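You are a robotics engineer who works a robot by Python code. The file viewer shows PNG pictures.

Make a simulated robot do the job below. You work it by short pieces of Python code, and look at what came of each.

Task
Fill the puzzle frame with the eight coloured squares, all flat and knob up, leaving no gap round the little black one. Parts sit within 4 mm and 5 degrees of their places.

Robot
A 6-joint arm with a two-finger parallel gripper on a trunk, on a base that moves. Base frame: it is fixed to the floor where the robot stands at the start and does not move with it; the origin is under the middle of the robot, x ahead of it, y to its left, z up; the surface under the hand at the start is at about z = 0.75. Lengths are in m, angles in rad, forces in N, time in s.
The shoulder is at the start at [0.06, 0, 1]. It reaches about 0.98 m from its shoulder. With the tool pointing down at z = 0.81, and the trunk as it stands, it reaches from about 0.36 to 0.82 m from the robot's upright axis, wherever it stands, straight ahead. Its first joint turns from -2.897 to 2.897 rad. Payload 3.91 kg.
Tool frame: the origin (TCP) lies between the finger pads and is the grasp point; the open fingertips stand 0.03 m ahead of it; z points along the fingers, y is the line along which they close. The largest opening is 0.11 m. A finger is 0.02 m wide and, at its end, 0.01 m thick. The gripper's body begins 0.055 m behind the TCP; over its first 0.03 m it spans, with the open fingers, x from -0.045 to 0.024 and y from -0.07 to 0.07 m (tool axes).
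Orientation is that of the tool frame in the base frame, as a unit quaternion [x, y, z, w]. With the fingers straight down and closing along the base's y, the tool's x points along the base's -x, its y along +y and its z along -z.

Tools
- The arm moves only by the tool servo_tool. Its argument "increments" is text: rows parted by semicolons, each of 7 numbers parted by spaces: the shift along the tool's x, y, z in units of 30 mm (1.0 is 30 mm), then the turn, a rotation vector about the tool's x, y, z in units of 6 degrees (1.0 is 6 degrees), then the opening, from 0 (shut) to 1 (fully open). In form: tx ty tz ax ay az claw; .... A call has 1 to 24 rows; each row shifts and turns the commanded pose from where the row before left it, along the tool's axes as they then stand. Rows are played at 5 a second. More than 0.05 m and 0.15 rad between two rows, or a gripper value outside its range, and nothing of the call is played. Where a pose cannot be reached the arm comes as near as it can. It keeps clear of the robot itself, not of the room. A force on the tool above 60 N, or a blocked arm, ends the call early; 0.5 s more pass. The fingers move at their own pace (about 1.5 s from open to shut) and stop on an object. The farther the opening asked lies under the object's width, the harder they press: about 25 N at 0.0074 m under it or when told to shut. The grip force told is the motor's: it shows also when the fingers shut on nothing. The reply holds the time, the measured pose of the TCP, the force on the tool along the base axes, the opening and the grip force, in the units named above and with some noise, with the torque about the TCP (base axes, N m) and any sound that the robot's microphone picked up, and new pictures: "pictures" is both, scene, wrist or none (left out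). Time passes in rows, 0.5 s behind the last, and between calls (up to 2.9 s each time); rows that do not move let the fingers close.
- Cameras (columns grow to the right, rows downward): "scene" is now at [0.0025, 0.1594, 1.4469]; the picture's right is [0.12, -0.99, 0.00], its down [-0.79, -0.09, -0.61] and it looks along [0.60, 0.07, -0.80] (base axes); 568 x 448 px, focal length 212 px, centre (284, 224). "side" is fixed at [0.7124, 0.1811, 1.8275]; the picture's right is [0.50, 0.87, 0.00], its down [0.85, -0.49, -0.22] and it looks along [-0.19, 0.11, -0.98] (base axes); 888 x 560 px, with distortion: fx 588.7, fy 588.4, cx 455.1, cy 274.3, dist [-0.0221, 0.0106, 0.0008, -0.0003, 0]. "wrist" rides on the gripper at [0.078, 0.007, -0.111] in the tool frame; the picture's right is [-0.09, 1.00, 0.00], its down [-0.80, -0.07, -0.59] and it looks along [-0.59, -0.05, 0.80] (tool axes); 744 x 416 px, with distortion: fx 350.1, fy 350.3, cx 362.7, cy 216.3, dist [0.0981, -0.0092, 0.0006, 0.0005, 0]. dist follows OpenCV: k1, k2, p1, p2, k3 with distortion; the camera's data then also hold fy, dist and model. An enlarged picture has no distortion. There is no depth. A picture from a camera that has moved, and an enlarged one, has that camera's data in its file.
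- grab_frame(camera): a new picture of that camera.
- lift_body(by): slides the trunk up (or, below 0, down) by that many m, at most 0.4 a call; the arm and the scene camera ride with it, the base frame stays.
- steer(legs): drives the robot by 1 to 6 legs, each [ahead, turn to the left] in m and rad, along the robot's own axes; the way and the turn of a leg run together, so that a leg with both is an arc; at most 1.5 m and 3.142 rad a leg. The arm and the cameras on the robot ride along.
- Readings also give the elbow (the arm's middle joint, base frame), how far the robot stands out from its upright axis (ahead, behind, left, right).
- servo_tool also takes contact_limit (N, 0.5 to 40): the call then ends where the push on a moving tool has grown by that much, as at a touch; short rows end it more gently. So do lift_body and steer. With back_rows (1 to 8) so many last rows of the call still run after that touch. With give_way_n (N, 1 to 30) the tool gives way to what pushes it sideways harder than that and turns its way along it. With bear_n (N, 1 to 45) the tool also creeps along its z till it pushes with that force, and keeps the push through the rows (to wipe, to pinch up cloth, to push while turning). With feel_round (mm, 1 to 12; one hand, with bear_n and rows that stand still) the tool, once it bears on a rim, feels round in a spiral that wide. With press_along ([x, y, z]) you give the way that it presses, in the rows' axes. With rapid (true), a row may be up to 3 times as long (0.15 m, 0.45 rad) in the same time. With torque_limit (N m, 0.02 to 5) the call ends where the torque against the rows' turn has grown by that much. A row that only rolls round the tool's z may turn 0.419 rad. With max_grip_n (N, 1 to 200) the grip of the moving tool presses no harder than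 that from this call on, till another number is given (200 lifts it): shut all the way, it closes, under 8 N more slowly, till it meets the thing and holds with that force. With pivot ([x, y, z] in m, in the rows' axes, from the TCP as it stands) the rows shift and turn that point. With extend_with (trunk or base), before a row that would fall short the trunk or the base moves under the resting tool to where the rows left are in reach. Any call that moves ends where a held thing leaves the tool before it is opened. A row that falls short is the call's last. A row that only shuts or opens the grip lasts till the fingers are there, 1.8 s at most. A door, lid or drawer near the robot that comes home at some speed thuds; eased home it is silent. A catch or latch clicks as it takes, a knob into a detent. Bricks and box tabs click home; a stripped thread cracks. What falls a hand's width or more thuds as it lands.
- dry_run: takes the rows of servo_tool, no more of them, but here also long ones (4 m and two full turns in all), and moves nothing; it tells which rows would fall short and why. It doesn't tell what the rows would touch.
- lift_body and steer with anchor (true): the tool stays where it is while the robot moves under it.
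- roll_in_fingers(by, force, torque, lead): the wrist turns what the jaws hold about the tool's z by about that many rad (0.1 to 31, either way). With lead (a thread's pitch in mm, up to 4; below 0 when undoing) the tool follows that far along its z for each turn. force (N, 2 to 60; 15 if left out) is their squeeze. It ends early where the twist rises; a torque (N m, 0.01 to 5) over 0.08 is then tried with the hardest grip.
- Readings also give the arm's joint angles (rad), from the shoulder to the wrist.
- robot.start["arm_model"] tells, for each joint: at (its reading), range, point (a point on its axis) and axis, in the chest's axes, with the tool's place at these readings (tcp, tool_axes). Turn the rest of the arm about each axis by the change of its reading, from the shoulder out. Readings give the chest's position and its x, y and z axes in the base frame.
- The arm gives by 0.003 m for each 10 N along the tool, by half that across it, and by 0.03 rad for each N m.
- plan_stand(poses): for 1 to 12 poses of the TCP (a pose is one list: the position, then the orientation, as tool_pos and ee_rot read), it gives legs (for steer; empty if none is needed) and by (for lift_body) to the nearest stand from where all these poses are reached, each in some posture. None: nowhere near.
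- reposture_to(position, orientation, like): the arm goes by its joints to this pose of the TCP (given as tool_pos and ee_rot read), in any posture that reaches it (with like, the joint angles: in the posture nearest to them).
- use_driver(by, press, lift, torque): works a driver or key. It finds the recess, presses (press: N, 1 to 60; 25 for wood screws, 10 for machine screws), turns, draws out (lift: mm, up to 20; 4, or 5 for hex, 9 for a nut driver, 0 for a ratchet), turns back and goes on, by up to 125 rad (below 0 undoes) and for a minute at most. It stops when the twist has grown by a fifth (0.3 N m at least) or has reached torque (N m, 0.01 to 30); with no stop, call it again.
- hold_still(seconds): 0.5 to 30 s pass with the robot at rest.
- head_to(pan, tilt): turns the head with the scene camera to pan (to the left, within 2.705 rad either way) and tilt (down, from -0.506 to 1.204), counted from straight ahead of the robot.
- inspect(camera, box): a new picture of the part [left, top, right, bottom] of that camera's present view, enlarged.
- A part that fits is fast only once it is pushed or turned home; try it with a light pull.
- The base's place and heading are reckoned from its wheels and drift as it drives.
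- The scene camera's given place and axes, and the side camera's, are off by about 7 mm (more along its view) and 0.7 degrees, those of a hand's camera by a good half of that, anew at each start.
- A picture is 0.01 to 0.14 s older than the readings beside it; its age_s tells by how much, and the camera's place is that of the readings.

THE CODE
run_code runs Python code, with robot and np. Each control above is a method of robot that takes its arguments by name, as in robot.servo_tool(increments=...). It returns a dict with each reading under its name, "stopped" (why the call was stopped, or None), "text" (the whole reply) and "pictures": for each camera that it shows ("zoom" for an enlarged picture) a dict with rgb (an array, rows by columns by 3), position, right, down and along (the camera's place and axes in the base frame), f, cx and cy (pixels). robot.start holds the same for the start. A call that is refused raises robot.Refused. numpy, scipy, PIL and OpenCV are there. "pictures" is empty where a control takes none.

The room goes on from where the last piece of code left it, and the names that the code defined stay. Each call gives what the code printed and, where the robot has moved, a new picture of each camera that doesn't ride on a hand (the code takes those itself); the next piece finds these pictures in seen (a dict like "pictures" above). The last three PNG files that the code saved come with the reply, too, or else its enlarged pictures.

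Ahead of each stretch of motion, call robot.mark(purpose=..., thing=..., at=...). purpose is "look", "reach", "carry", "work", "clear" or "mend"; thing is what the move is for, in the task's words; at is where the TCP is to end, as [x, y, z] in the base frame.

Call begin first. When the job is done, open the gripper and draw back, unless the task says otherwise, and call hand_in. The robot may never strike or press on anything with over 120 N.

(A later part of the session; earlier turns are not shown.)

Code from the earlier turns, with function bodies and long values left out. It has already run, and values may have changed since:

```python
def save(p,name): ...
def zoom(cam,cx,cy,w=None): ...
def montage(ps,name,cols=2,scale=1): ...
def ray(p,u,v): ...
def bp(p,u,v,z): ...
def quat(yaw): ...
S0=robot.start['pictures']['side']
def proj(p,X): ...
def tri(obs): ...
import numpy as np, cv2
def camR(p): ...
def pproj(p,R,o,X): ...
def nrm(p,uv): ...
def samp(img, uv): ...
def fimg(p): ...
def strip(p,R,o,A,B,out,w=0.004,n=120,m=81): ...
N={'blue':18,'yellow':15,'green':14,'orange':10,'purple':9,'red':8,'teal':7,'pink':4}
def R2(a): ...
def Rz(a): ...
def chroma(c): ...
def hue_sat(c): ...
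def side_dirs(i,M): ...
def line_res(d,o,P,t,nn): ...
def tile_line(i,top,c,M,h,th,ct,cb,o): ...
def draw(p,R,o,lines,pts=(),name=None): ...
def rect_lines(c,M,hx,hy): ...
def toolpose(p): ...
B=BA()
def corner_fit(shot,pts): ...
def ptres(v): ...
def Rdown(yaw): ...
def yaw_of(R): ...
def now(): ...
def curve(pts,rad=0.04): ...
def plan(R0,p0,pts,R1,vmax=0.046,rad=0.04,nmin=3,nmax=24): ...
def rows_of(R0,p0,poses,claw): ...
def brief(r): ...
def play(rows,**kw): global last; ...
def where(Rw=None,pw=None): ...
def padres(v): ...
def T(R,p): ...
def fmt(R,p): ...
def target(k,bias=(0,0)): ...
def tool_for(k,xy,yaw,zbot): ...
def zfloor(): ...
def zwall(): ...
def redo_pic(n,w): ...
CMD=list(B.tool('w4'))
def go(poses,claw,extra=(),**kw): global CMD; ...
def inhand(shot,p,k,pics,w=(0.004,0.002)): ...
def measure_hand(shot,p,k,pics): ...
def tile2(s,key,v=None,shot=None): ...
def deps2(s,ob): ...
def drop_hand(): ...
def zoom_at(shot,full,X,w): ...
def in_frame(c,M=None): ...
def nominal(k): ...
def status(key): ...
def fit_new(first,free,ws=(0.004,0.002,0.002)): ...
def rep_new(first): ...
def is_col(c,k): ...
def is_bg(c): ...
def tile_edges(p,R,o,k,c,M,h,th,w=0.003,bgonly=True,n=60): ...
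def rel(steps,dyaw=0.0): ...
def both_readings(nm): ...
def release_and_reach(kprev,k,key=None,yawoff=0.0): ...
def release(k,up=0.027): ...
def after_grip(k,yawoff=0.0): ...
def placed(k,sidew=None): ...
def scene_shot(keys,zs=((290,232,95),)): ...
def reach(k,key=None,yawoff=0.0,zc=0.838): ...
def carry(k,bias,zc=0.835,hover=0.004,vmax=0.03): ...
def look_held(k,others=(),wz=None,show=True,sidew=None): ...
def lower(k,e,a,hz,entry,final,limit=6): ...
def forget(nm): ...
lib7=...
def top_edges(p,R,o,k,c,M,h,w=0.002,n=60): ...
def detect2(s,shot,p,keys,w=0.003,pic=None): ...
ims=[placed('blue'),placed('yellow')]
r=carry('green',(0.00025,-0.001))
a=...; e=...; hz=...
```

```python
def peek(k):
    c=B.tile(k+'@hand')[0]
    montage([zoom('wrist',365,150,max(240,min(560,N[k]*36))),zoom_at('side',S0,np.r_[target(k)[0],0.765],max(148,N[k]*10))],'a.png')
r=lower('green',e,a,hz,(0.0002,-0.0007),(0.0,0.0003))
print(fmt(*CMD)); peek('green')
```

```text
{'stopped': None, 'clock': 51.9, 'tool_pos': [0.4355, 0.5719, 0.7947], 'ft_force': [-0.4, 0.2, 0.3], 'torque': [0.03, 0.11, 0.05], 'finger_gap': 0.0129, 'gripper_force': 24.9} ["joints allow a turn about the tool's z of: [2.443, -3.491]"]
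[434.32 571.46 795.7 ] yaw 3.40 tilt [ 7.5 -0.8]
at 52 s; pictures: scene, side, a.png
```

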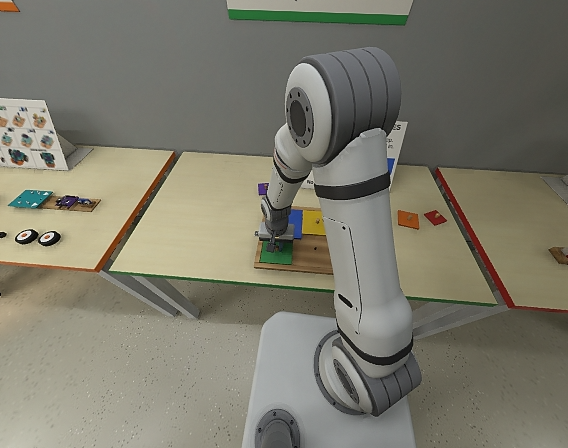

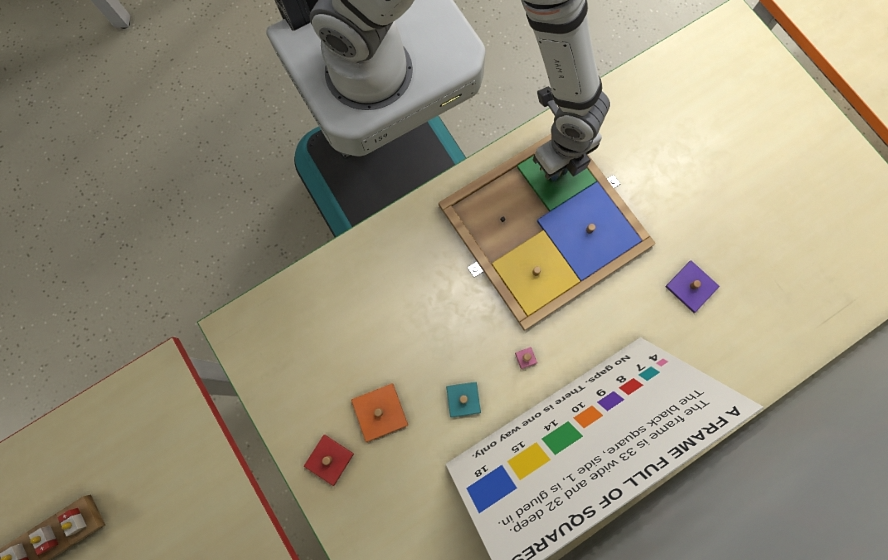

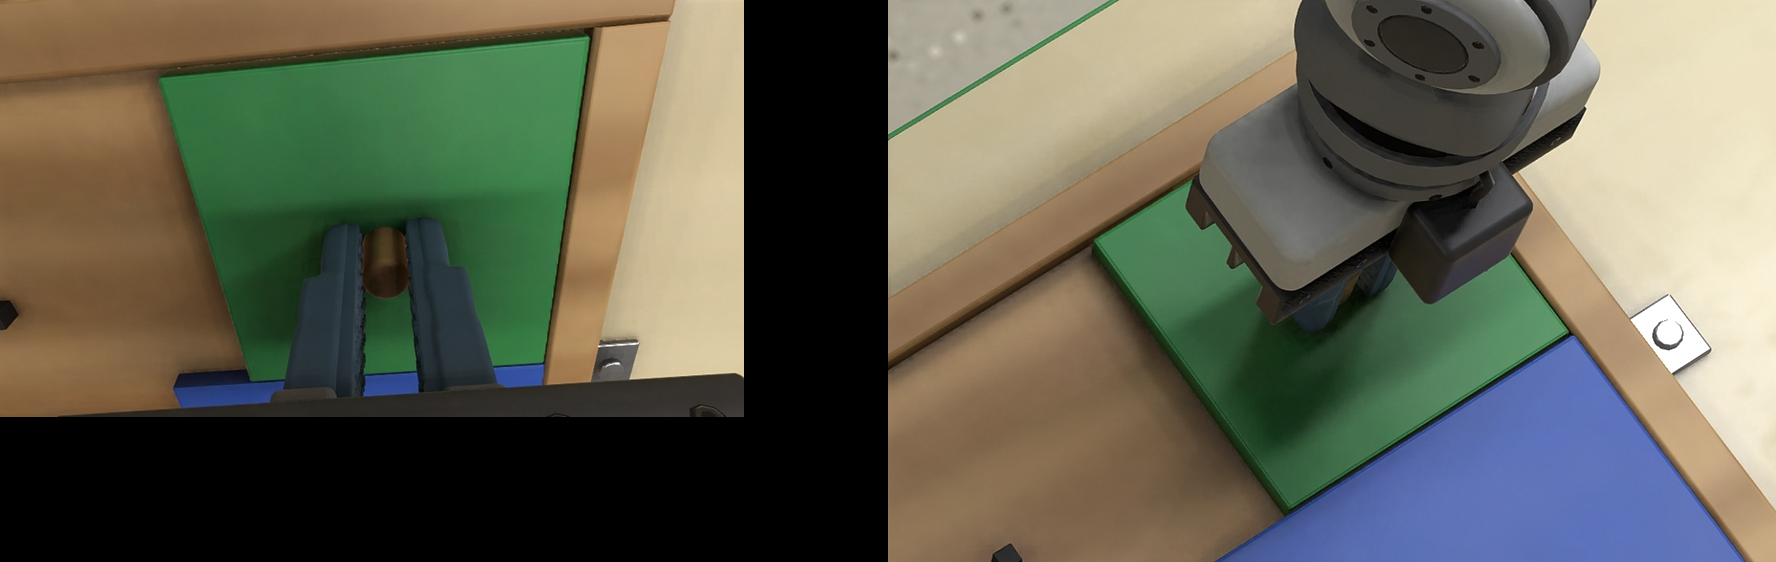

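```python
B.solve(); B.show(['zt','th','fz','he','frame','purple'])
r=release('green')
if r['stopped'] is None: r=reach('purple')
if r is not None: montage([after_grip('purple'),placed('green')],'a.png')
```

```text
obs 389 median 0.24 >3: 1 extra [ 0.1  0.1 -0.3  0.3  0.  -0.   0.  -0.3  0.2 -0.  -0.1 -0.1]
zt [750.06] +- [0.8]
th [8.96] +- [0.3]
fz [ 6.08 14.66] +- [0.22 0.29]
he [ 7.05 -3.63 -4.5   2.35 -4.26  1.64] +- [0.26 0.18 0.59 0.96 1.01 0.77]
frame [510.38 500.    58.3 ] +- [0.49 0.42 1.05]
purple [750.13 675.48 257.21] +- [0.73 0.61 1.62]
{'stopped': None, 'clock': 53.5, 'tool_pos': [0.4349, 0.572, 0.8231], 'ft_force': [0.3, 0.0, -0.6], 'torque': [-0.02, 0.01, -0.02], 'finger_gap': 0.0339, 'gripper_force': 0.1} ["joints allow a turn about the tool's z of: [2.443, -3.491]"]
{'stopped': None, 'clock': 57.5, 'tool_pos': [0.7513, 0.6756, 0.7891], 'ft_force': [-0.9, 0.3, -0.4], 'torque': [0.02, -0.02, 0.03], 'finger_gap': 0.0123, 'gripper_force': 25.1} ["joints allow a turn about the tool's z of: [2.793, -3.142]"]
 pic 80 w15 pur1t(-0.02,+0.03) pur2b(-0.05,+0.07) pur3t(+0.04,-0.04)
purple@hand [ 1.06  0.14 30.98  0.62  2.01  3.64] +- [0.24 0.08 0.26 5.78 4.98 2.02]
[751.85 675.26 789.63] yaw 14.52 tilt [ 5.5 -3.8] | cmd [750.13 675.48 790.02] yaw 14.74 tilt [0. 0.]
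 pic 81 side gre0t(-0.24,-0.25) gre1t(-0.07,-0.05) gre2t(-0.10,-0.07) gre3t(-0.09,-0.26)
green@in off place (far,left) mm [ 0.89 -0.13] deg 0.07 above floor 0.0 tilt [0. 0.]
at 58 s; pictures: scene, side, a.png
```

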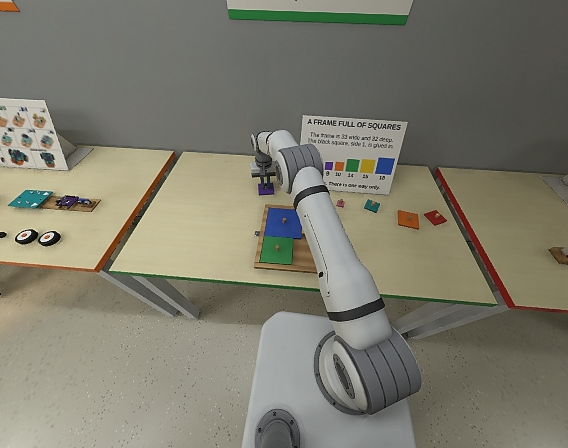

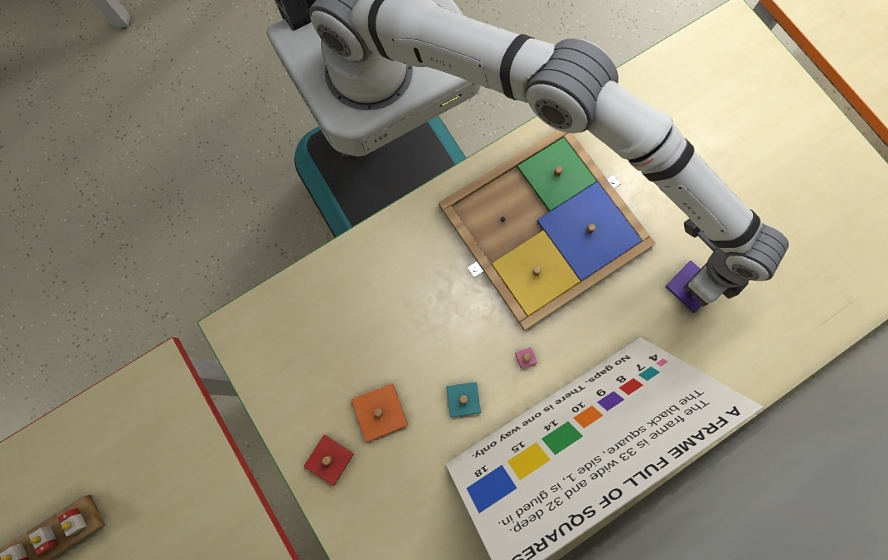

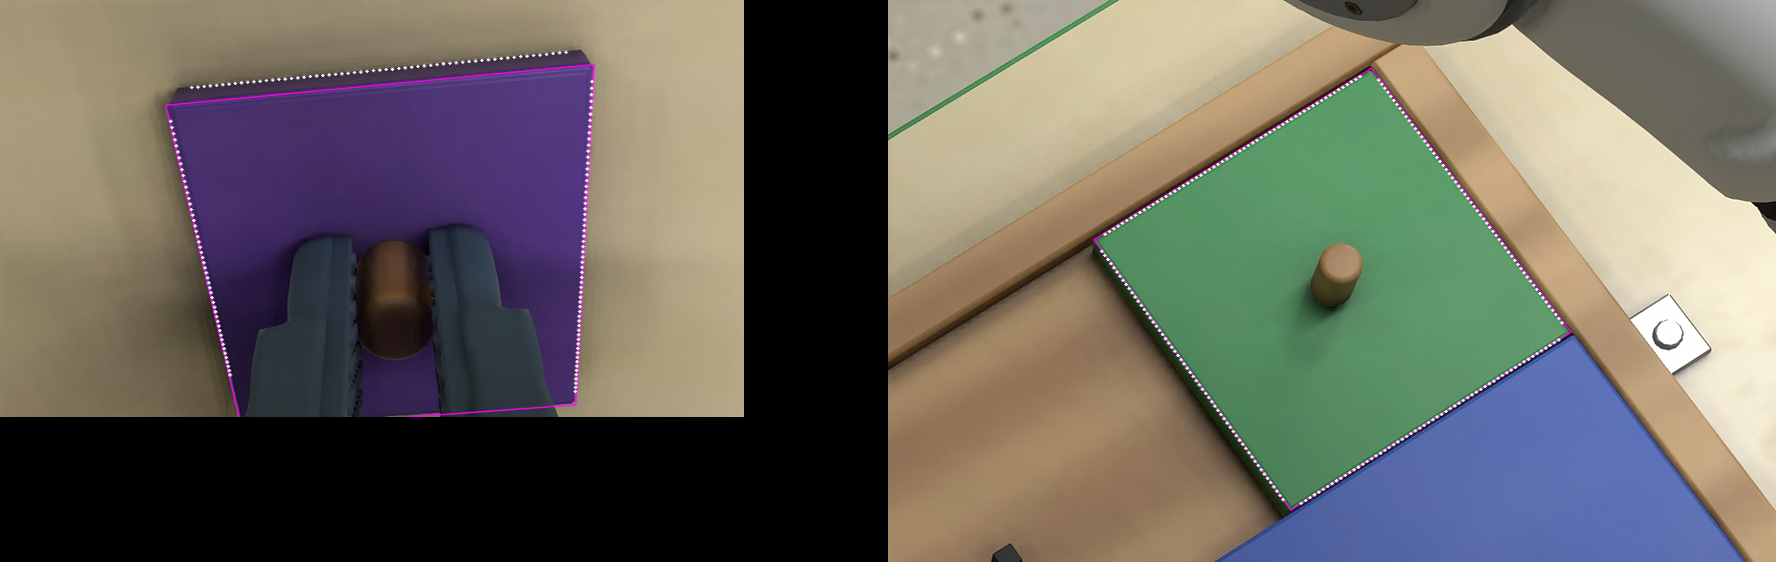

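```python
r=carry('purple',(0.0002,0.0008),hover=0.0025)
if r['stopped'] is None: e,a,hz=look_held('purple',['blue@in','yellow@in','green@in'],wz=[(186,104,372),(558,104,372),(170,230,340),(574,215,340),(368,165,340)])
```

```text
{'stopped': None, 'clock': 62.4, 'tool_pos': [0.4249, 0.3993, 0.8057], 'ft_force': [0.1, -0.8, -0.9], 'torque': [-0.03, 0.02, 0.03], 'finger_gap': 0.0123, 'gripper_force': 25.0} ["joints allow a turn about the tool's z of: [2.793, -3.142]"]
 pic 82 w16 pur3t(+0.02,+0.03)
 pic 83 w16 pur1t(-0.00,+0.05) pur2b(-0.07,+0.18) gre2t(-0.28,-0.29)
 pic 84 w16 pur3t(+0.05,-0.00)
 pic 85 w16 pur1t(-0.01,+0.03) gre0t(-0.04,-0.07)
 pic 86 w16 pur0t(-0.06,+0.01) pur1t(-0.01,+0.03) pur2b(-0.05,+0.14) pur3t(+0.02,-0.00)
 pic 87 side pur0b(+0.48,+0.06) pur1t(+0.01,+0.02)
s_w16 [1.18 1.41 0.18 1.52 0.16 0.02] +- [0.22 0.16 0.35 1.39 1.47 1.34]
purple@hand [1.410e+00 3.000e-02 3.024e+01 1.070e+00 4.630e+00 4.110e+00] +- [0.15 0.06 0.15 4.57 3.5  1.34]
[425.23 400.28 805.89] yaw 3.18 tilt [5.  1.7] | cmd [425.38 399.66 807.16] yaw 3.13 tilt [ 2.  -0.5]
purple@hand off place (far,left) mm [-0.18  1.39] deg 0.08 above floor 10.54 tilt [-0.3 -2.5]
at 62 s; pictures: scene, side, a.png
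```

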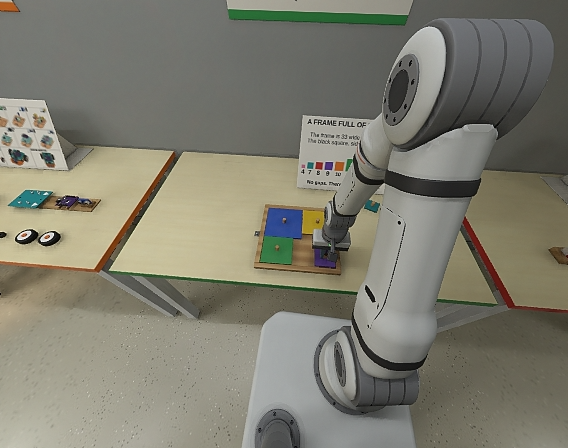

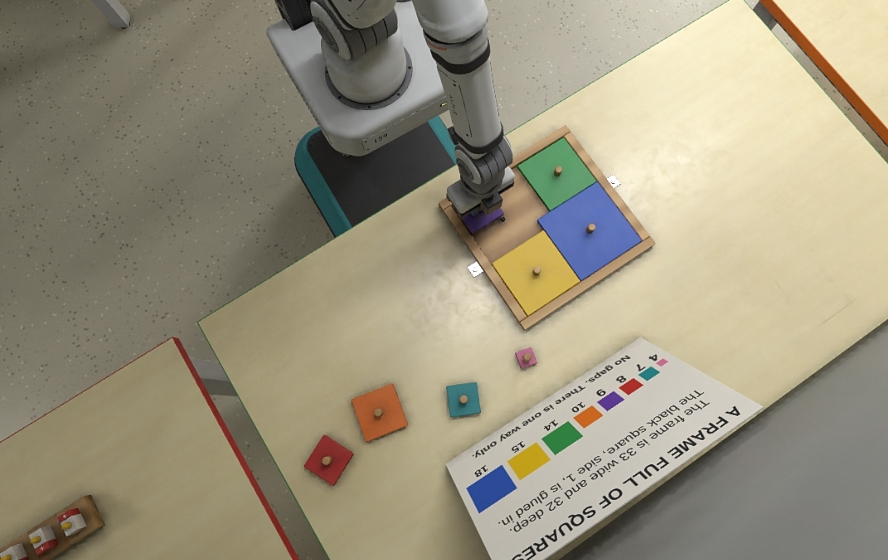

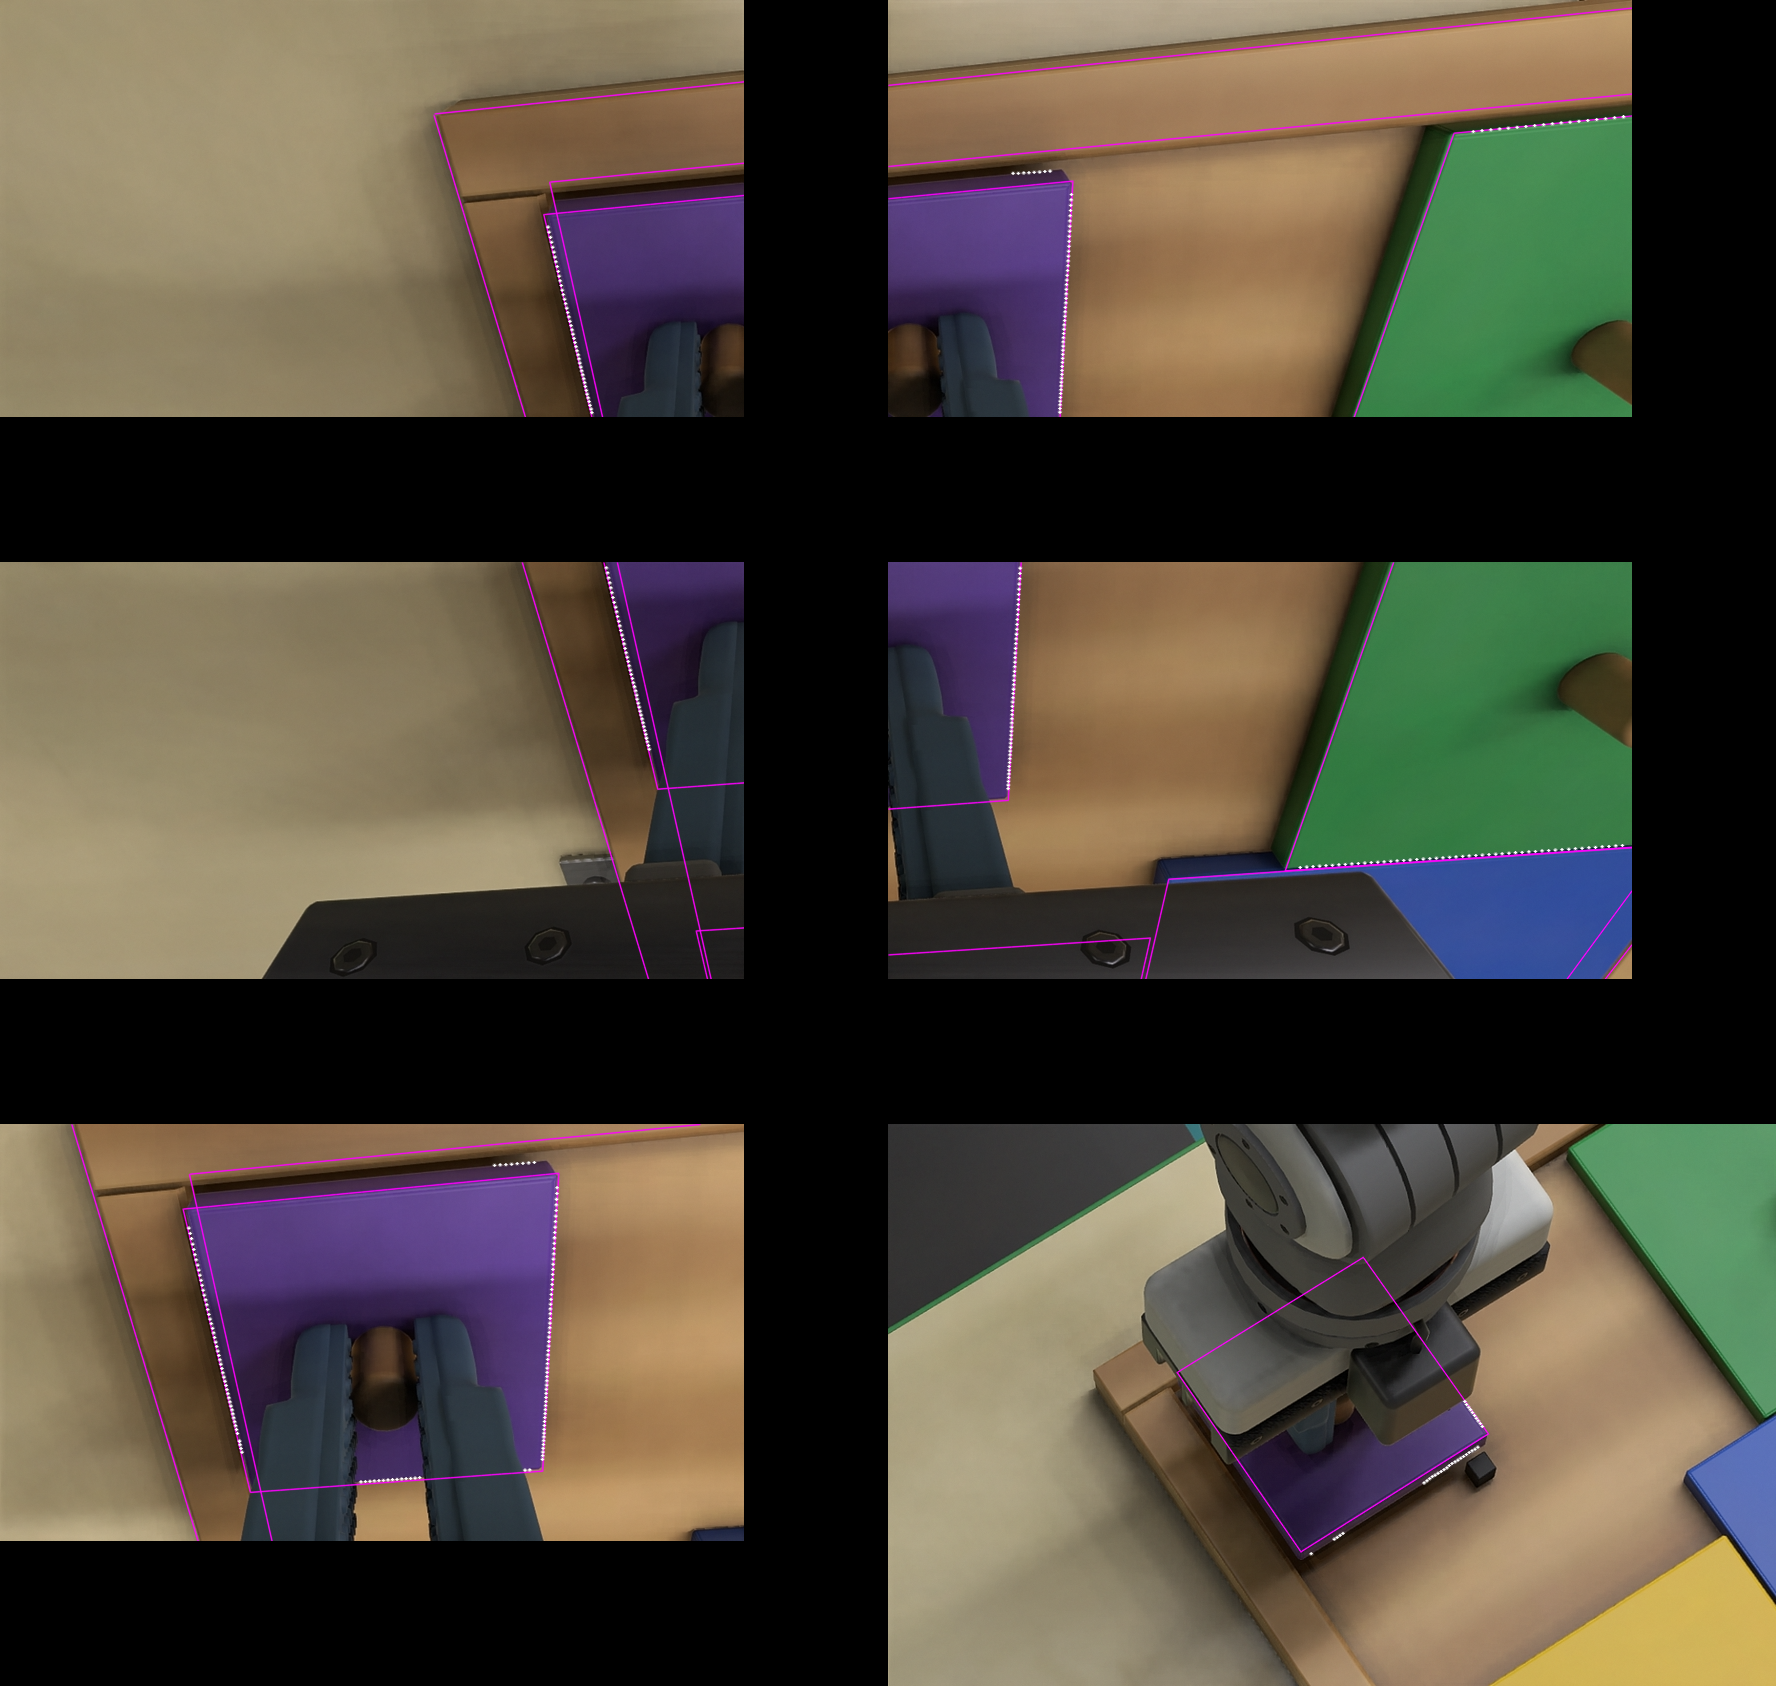

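```python
s3=open('lib3.py').read().replace("(ho[:,0]>39)&(ho[:,0]<62)&(ho[:,1]<0.36)&(ho[:,1]>0.12)&(ho[:,2]>0.4)","(ho[:,0]>39)&(ho[:,0]<62)&(ho[:,1]<0.45)&(ho[:,1]>0.12)&(ho[:,2]>0.22)")
ns=dict(globals()); exec(s3,ns)
import types
f=ns['BA'].detect; BA._detect0=types.FunctionType(f.__code__,globals(),f.__name__,f.__defaults__)
fit_new(82,['s_w16','purple@hand'],ws=(0.002,0.0015)); rep_new(82); e,a,hz=status('purple@hand')
if abs(e[0])<0.001 and 0<e[1]<0.0025:
    r=lower('purple',e,a,hz,(0.0001,0.0008),(-0.0002,-0.0003)); print(fmt(*CMD)); peek('purple')
```

```text
pic 82 w16 fra3o(+0.03,+0.02) pur2b(+0.14,+0.20) pur3t(+0.05,+0.01)
 pic 83 w16 pur1t(-0.03,+0.04) pur2b(-0.04,+0.20) gre2t(-0.24,-0.25)
 pic 84 w16 fra3o(-0.06,-0.10) pur3t(+0.06,-0.03)
 pic 85 w16 pur1t(-0.05,+0.02) gre0t(+0.07,-0.02)
 pic 86 w16 fra3o(+0.05,-0.12) pur0t(-0.01,+0.03) pur1t(-0.04,+0.03) pur2b(+0.10,+0.18) pur3t(+0.05,-0.03)
 pic 87 side pur0b(+1.02,+0.54) pur1t(+0.09,+0.11)
purple@hand off place (far,left) mm [-0.53  1.18] deg 0.05 above floor 11.04 tilt [-2.7 -2.5]
{'stopped': None, 'clock': 63.6, 'tool_pos': [0.4259, 0.3993, 0.796], 'ft_force': [-0.8, -0.7, 0.7], 'torque': [-0.08, 0.03, 0.0], 'finger_gap': 0.0123, 'gripper_force': 25.0} ["joints allow a turn about the tool's z of: [2.793, -3.142]"]
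[425.8  398.2  795.92] yaw 3.08 tilt [ 2.  -0.5]
at 64 s; pictures: scene, side, a.png
```

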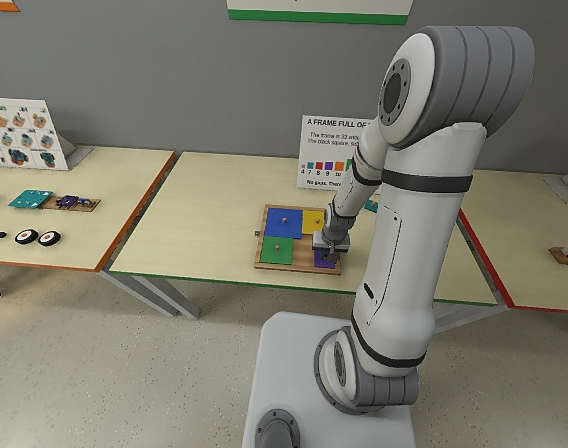

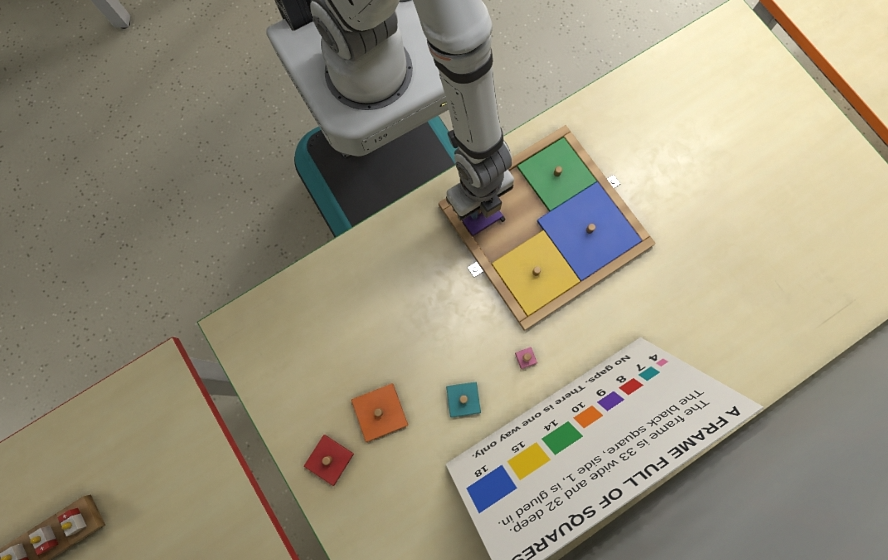

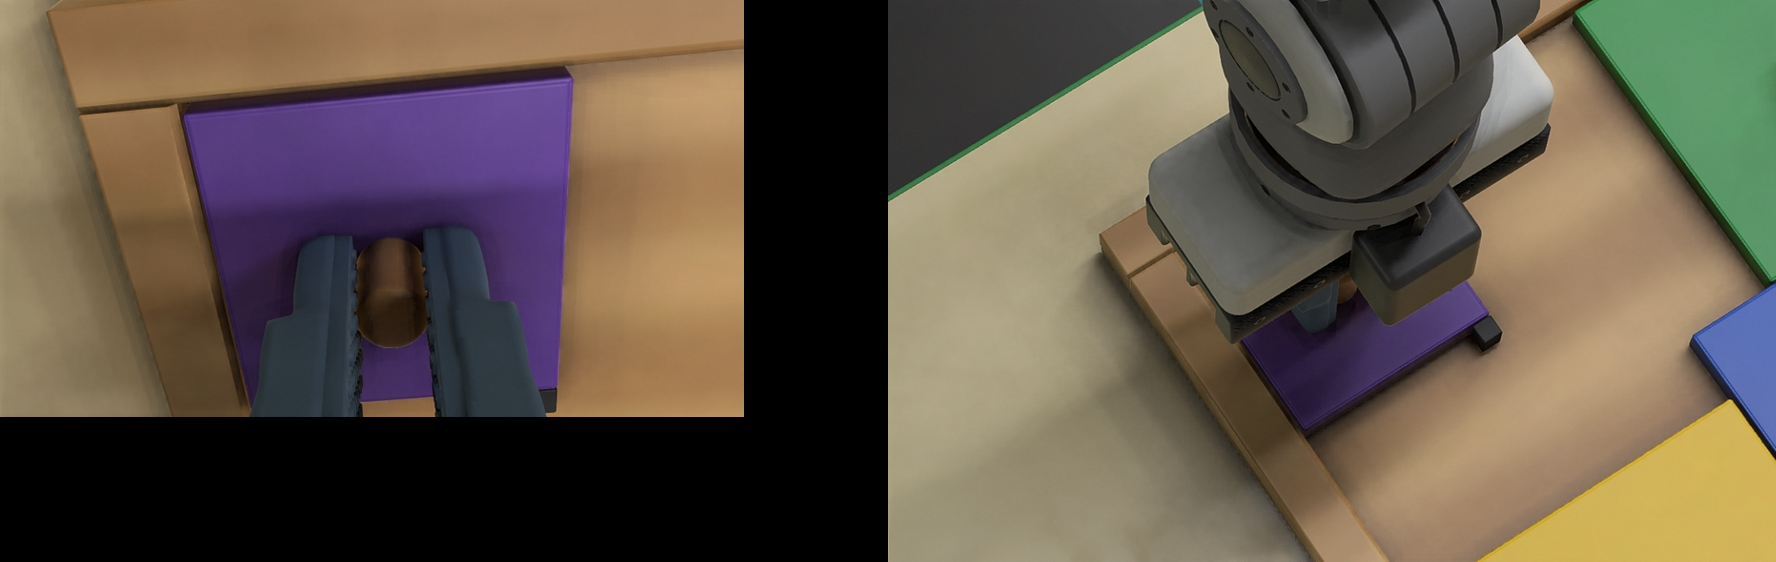

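```python
r=release('purple')
if r['stopped'] is None: r=reach('orange')
if r is not None: montage([after_grip('orange'),placed('purple')],'a.png')
```

```text
{'stopped': None, 'clock': 65.3, 'tool_pos': [0.4253, 0.3981, 0.8234], 'ft_force': [0.5, -0.6, -0.4], 'torque': [-0.05, 0.02, 0.01], 'finger_gap': 0.0336, 'gripper_force': 0.0} ["joints allow a turn about the tool's z of: [2.793, -3.142]"]
{'stopped': None, 'clock': 69.9, 'tool_pos': [0.6629, 0.0592, 0.7896], 'ft_force': [0.4, 0.1, 0.2], 'torque': [0.01, 0.03, 0.03], 'finger_gap': 0.0125, 'gripper_force': 25.0} ["joints allow a turn about the tool's z of: [3.316, -2.618]"]
 pic 88 w17 ora0t(+0.05,+0.02) ora1t(-0.09,+0.03) ora2b(+0.15,+0.15) ora3t(+0.05,-0.12)
orange@hand [-1.700e-01  1.000e-02  3.089e+01  1.150e+00  1.220e+00  3.380e+00] +- [0.21 0.08 0.23 4.64 3.97 1.83]
[662.26  59.18 789.95] yaw -8.43 tilt [ 3.2 -1.4] | cmd [662.    59.35 790.02] yaw -8.29 tilt [0. 0.]
 pic 89 side pur0t(-0.13,-0.19) pur1t(-0.02,-0.03) pur2t(-0.08,-0.03) pur3t(-0.04,-0.11)
purple@in off place (far,left) mm [0.73 0.2 ] deg 0.17 above floor 0.0 tilt [0. 0.]
at 70 s; pictures: scene, side, a.png
```

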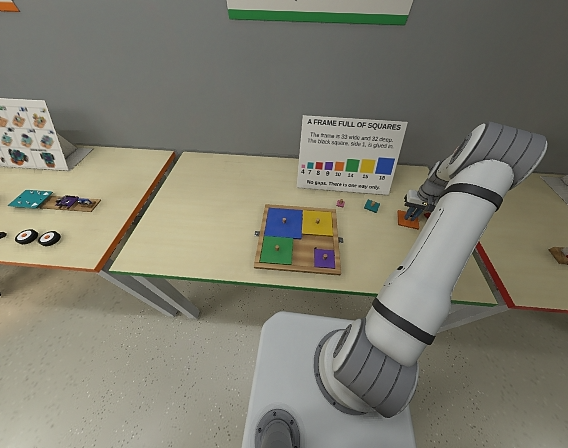

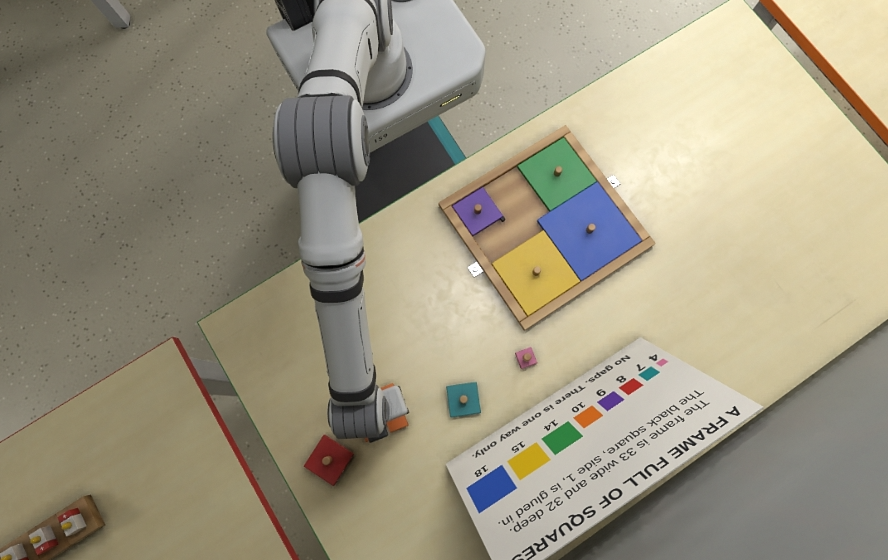

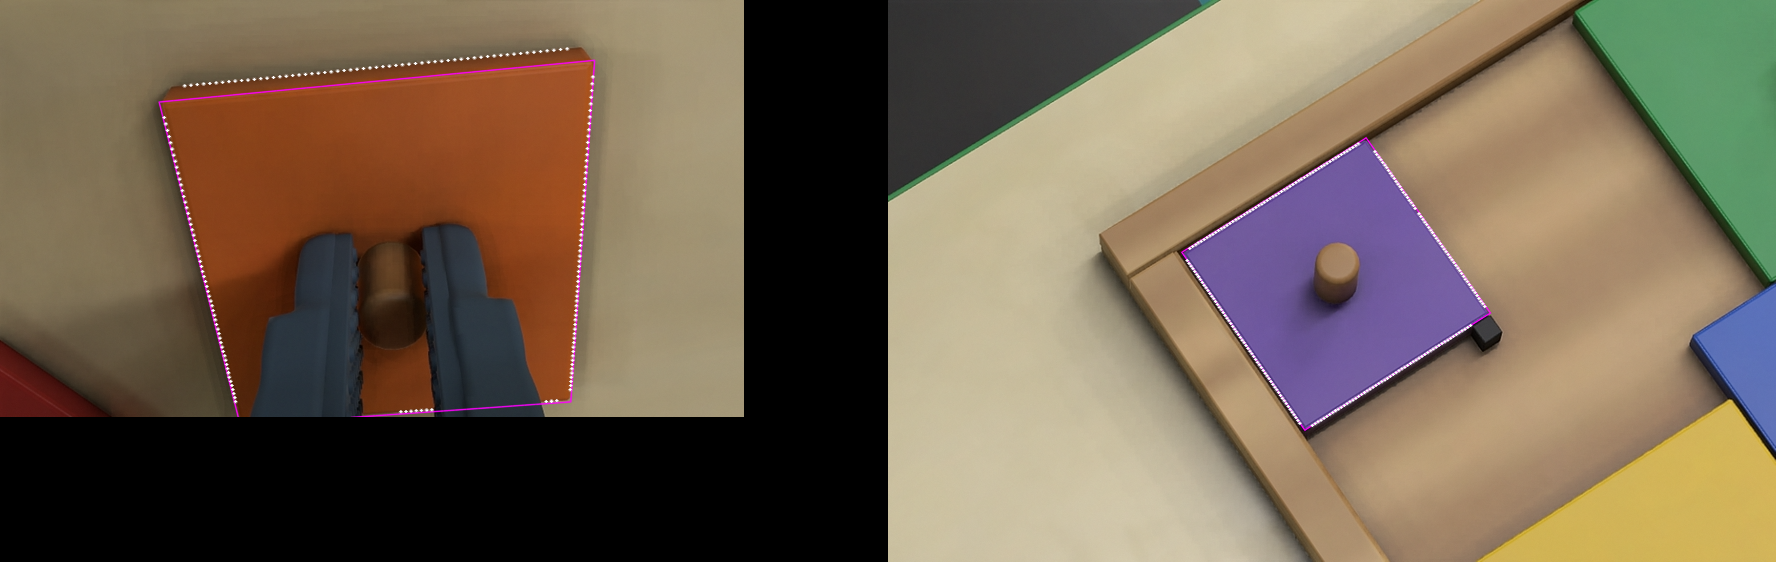

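```python
r=carry('orange',(0.0006,0.0),hover=0.003)
WZ=[(186,104,372),(558,104,372),(170,230,340),(574,215,340),(368,165,340)]
if r['stopped'] is None: e,a,hz=look_held('orange',['blue@in','yellow@in','green@in','purple@in'],wz=WZ)
```

```text
{'stopped': None, 'clock': 74.8, 'tool_pos': [0.4245, 0.4757, 0.8069], 'ft_force': [0.9, -0.1, -1.5], 'torque': [0.02, 0.01, -0.01], 'finger_gap': 0.0125, 'gripper_force': 24.2} ["joints allow a turn about the tool's z of: [2.618, -3.316]"]
 pic 90 w18 fra3o(-0.18,-0.11) ora3t(-0.05,+0.07) pur1t(-0.99,-0.63) pur2t(+0.03,+0.00) pur3t(+0.10,+0.25)
 pic 91 w18 fra1o(-0.09,-0.03) ora1t(+0.05,+0.04) gre1t(+0.05,-0.04) gre2t(+0.01,-0.07) gre3t(-2.81,-2.69)
 pic 92 w18 fra3o(-0.16,-0.09) fra3f(-0.06,-0.05) bla0t(-0.22,-0.23) bla3t(-0.08,-0.10) ora3t(+0.08,-0.09) pur0t(+0.07,+0.08) pur3t(+0.12,+0.25)
 pic 93 w18 fra1o(-0.04,-0.07) ora1t(+0.02,+0.03) gre0t(+0.07,+0.09) gre1t(+0.04,-0.01)
 pic 94 w18 bla0t(-0.21,-0.20) bla3t(-0.10,-0.09) ora0t(-0.19,+0.06) ora1t(+0.03,+0.03) ora3t(+0.04,+0.08) gre0t(+0.10,+0.08) pur0t(+0.09,+0.07) pur1t(-1.61,-0.69) pur2t(+0.03,-0.01)
 pic 95 side ora1t(-0.03,-0.07) ora2t(-0.02,-0.05)
s_w18 [-0.04  0.49  0.55 -1.11  0.95  0.35] +- [0.1  0.11 0.07 0.7  1.02 0.7 ]
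orange@hand [-0.17  0.08 30.33  4.32  5.64  4.08] +- [0.15 0.06 0.11 4.6  3.44 1.12]
[424.27 476.01 806.83] yaw 2.79 tilt [4.1 1.9] | cmd [424.18 474.98 807.57] yaw 3.15 tilt [ 1.3 -1.1]
orange@hand off place (far,left) mm [0.84 1.18] deg -0.31 above floor 11.41 tilt [ 1.8 -6. ]
at 75 s; pictures: scene, side, a.png
```

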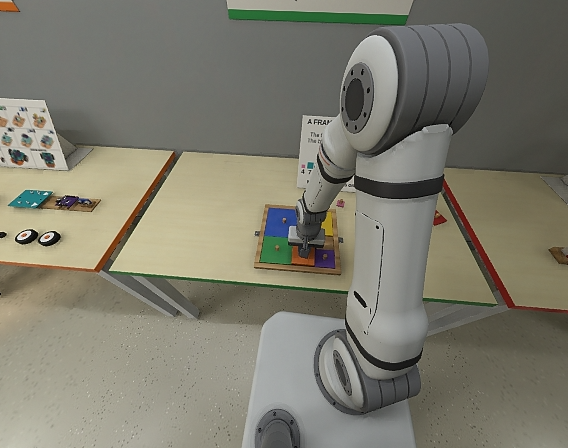

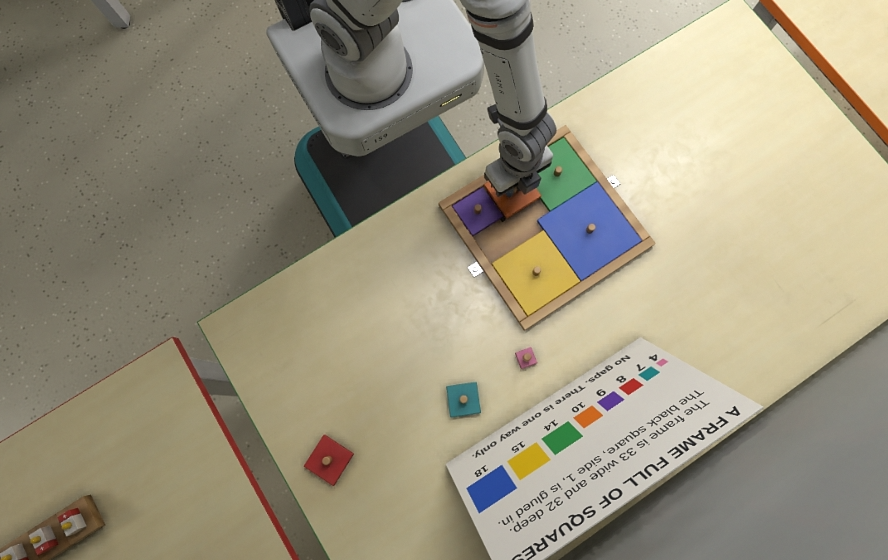

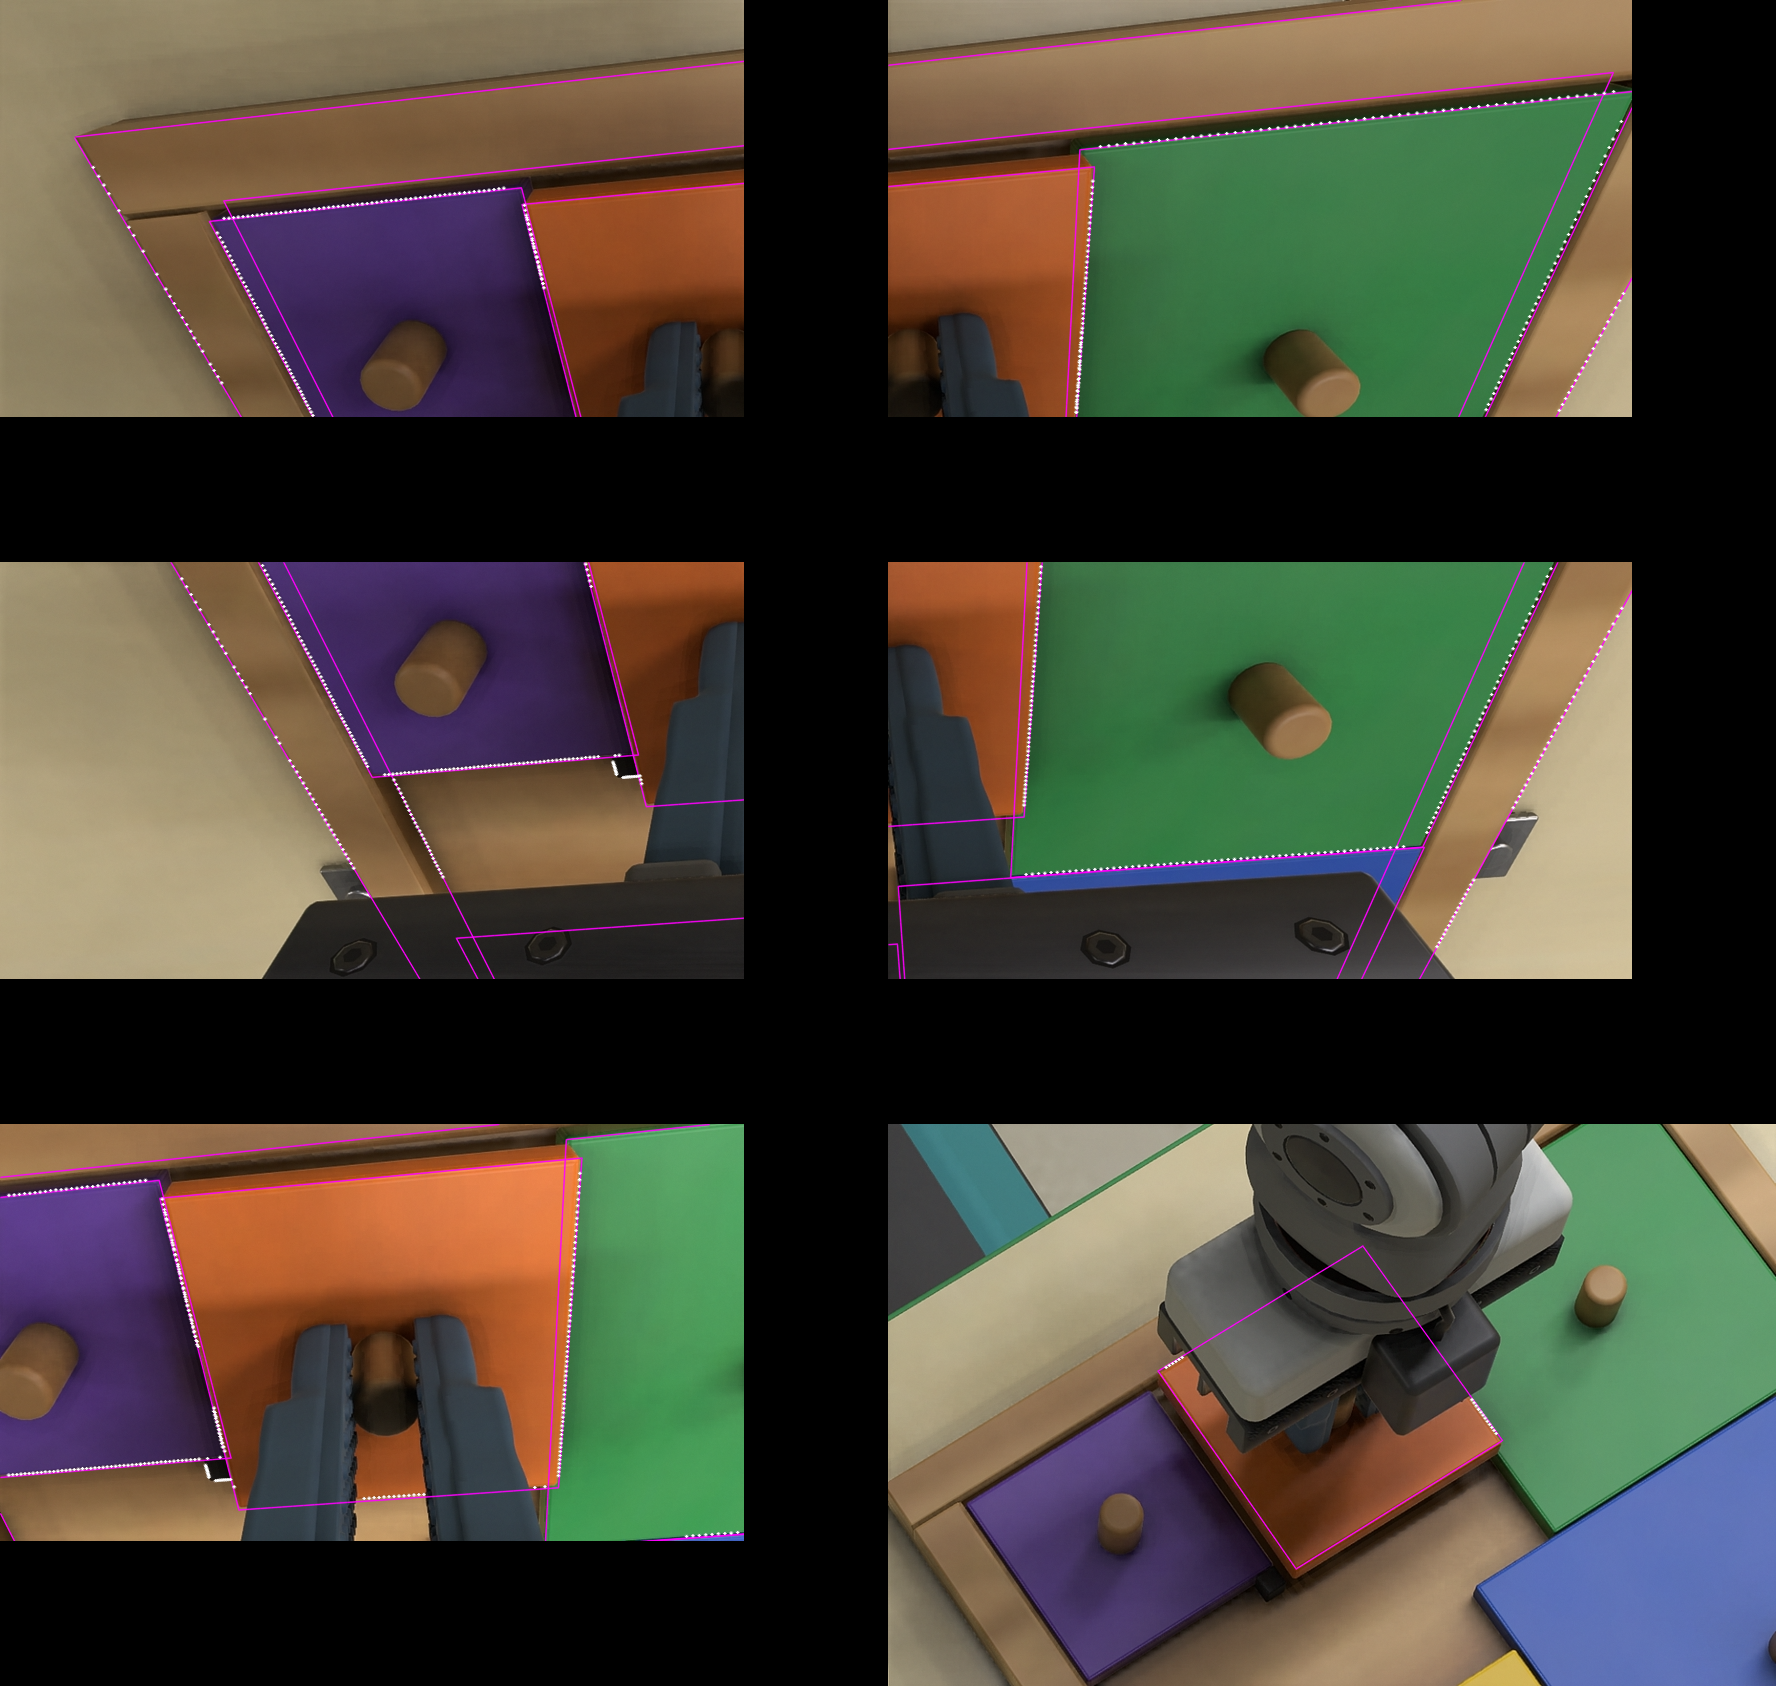

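```python
def lower(k,e,a,hz,entry,final,limit=6):
    d1=np.array(entry)-e; d2=np.array(final)-e
    steps=[(*d1,-0.0008),(*d1,-0.003),(*d1,-0.0065),(*(d1+d2)/2,-(hz-0.0018)),(*d2,-(hz-0.0006)),(*d2,-(hz+0.0002))]
    poses=rel(steps,-a)
    robot.mark(purpose='carry',thing=k+' square',at=[float(x) for x in poses[-1][1]])
    return go(poses,0,contact_limit=limit)
B.obs=[ob for ob in B.obs if abs(B.ores(ob,B.v,{})[0]).max()<0.001]
r=lower('orange',e,a,hz,(0.0005,-0.0002),(-0.0007,-0.0002)); print(fmt(*CMD)); peek('orange')
```

```text
{'stopped': None, 'clock': 76.3, 'tool_pos': [0.424, 0.4739, 0.796], 'ft_force': [0.3, -1.6, 2.1], 'torque': [-0.06, 0.04, -0.03], 'finger_gap': 0.0125, 'gripper_force': 24.9} ["joints allow a turn about the tool's z of: [2.618, -3.316]"]
[422.73 473.52 795.96] yaw 3.46 tilt [ 1.3 -1.1]
at 76 s; pictures: scene, side, a.png
```

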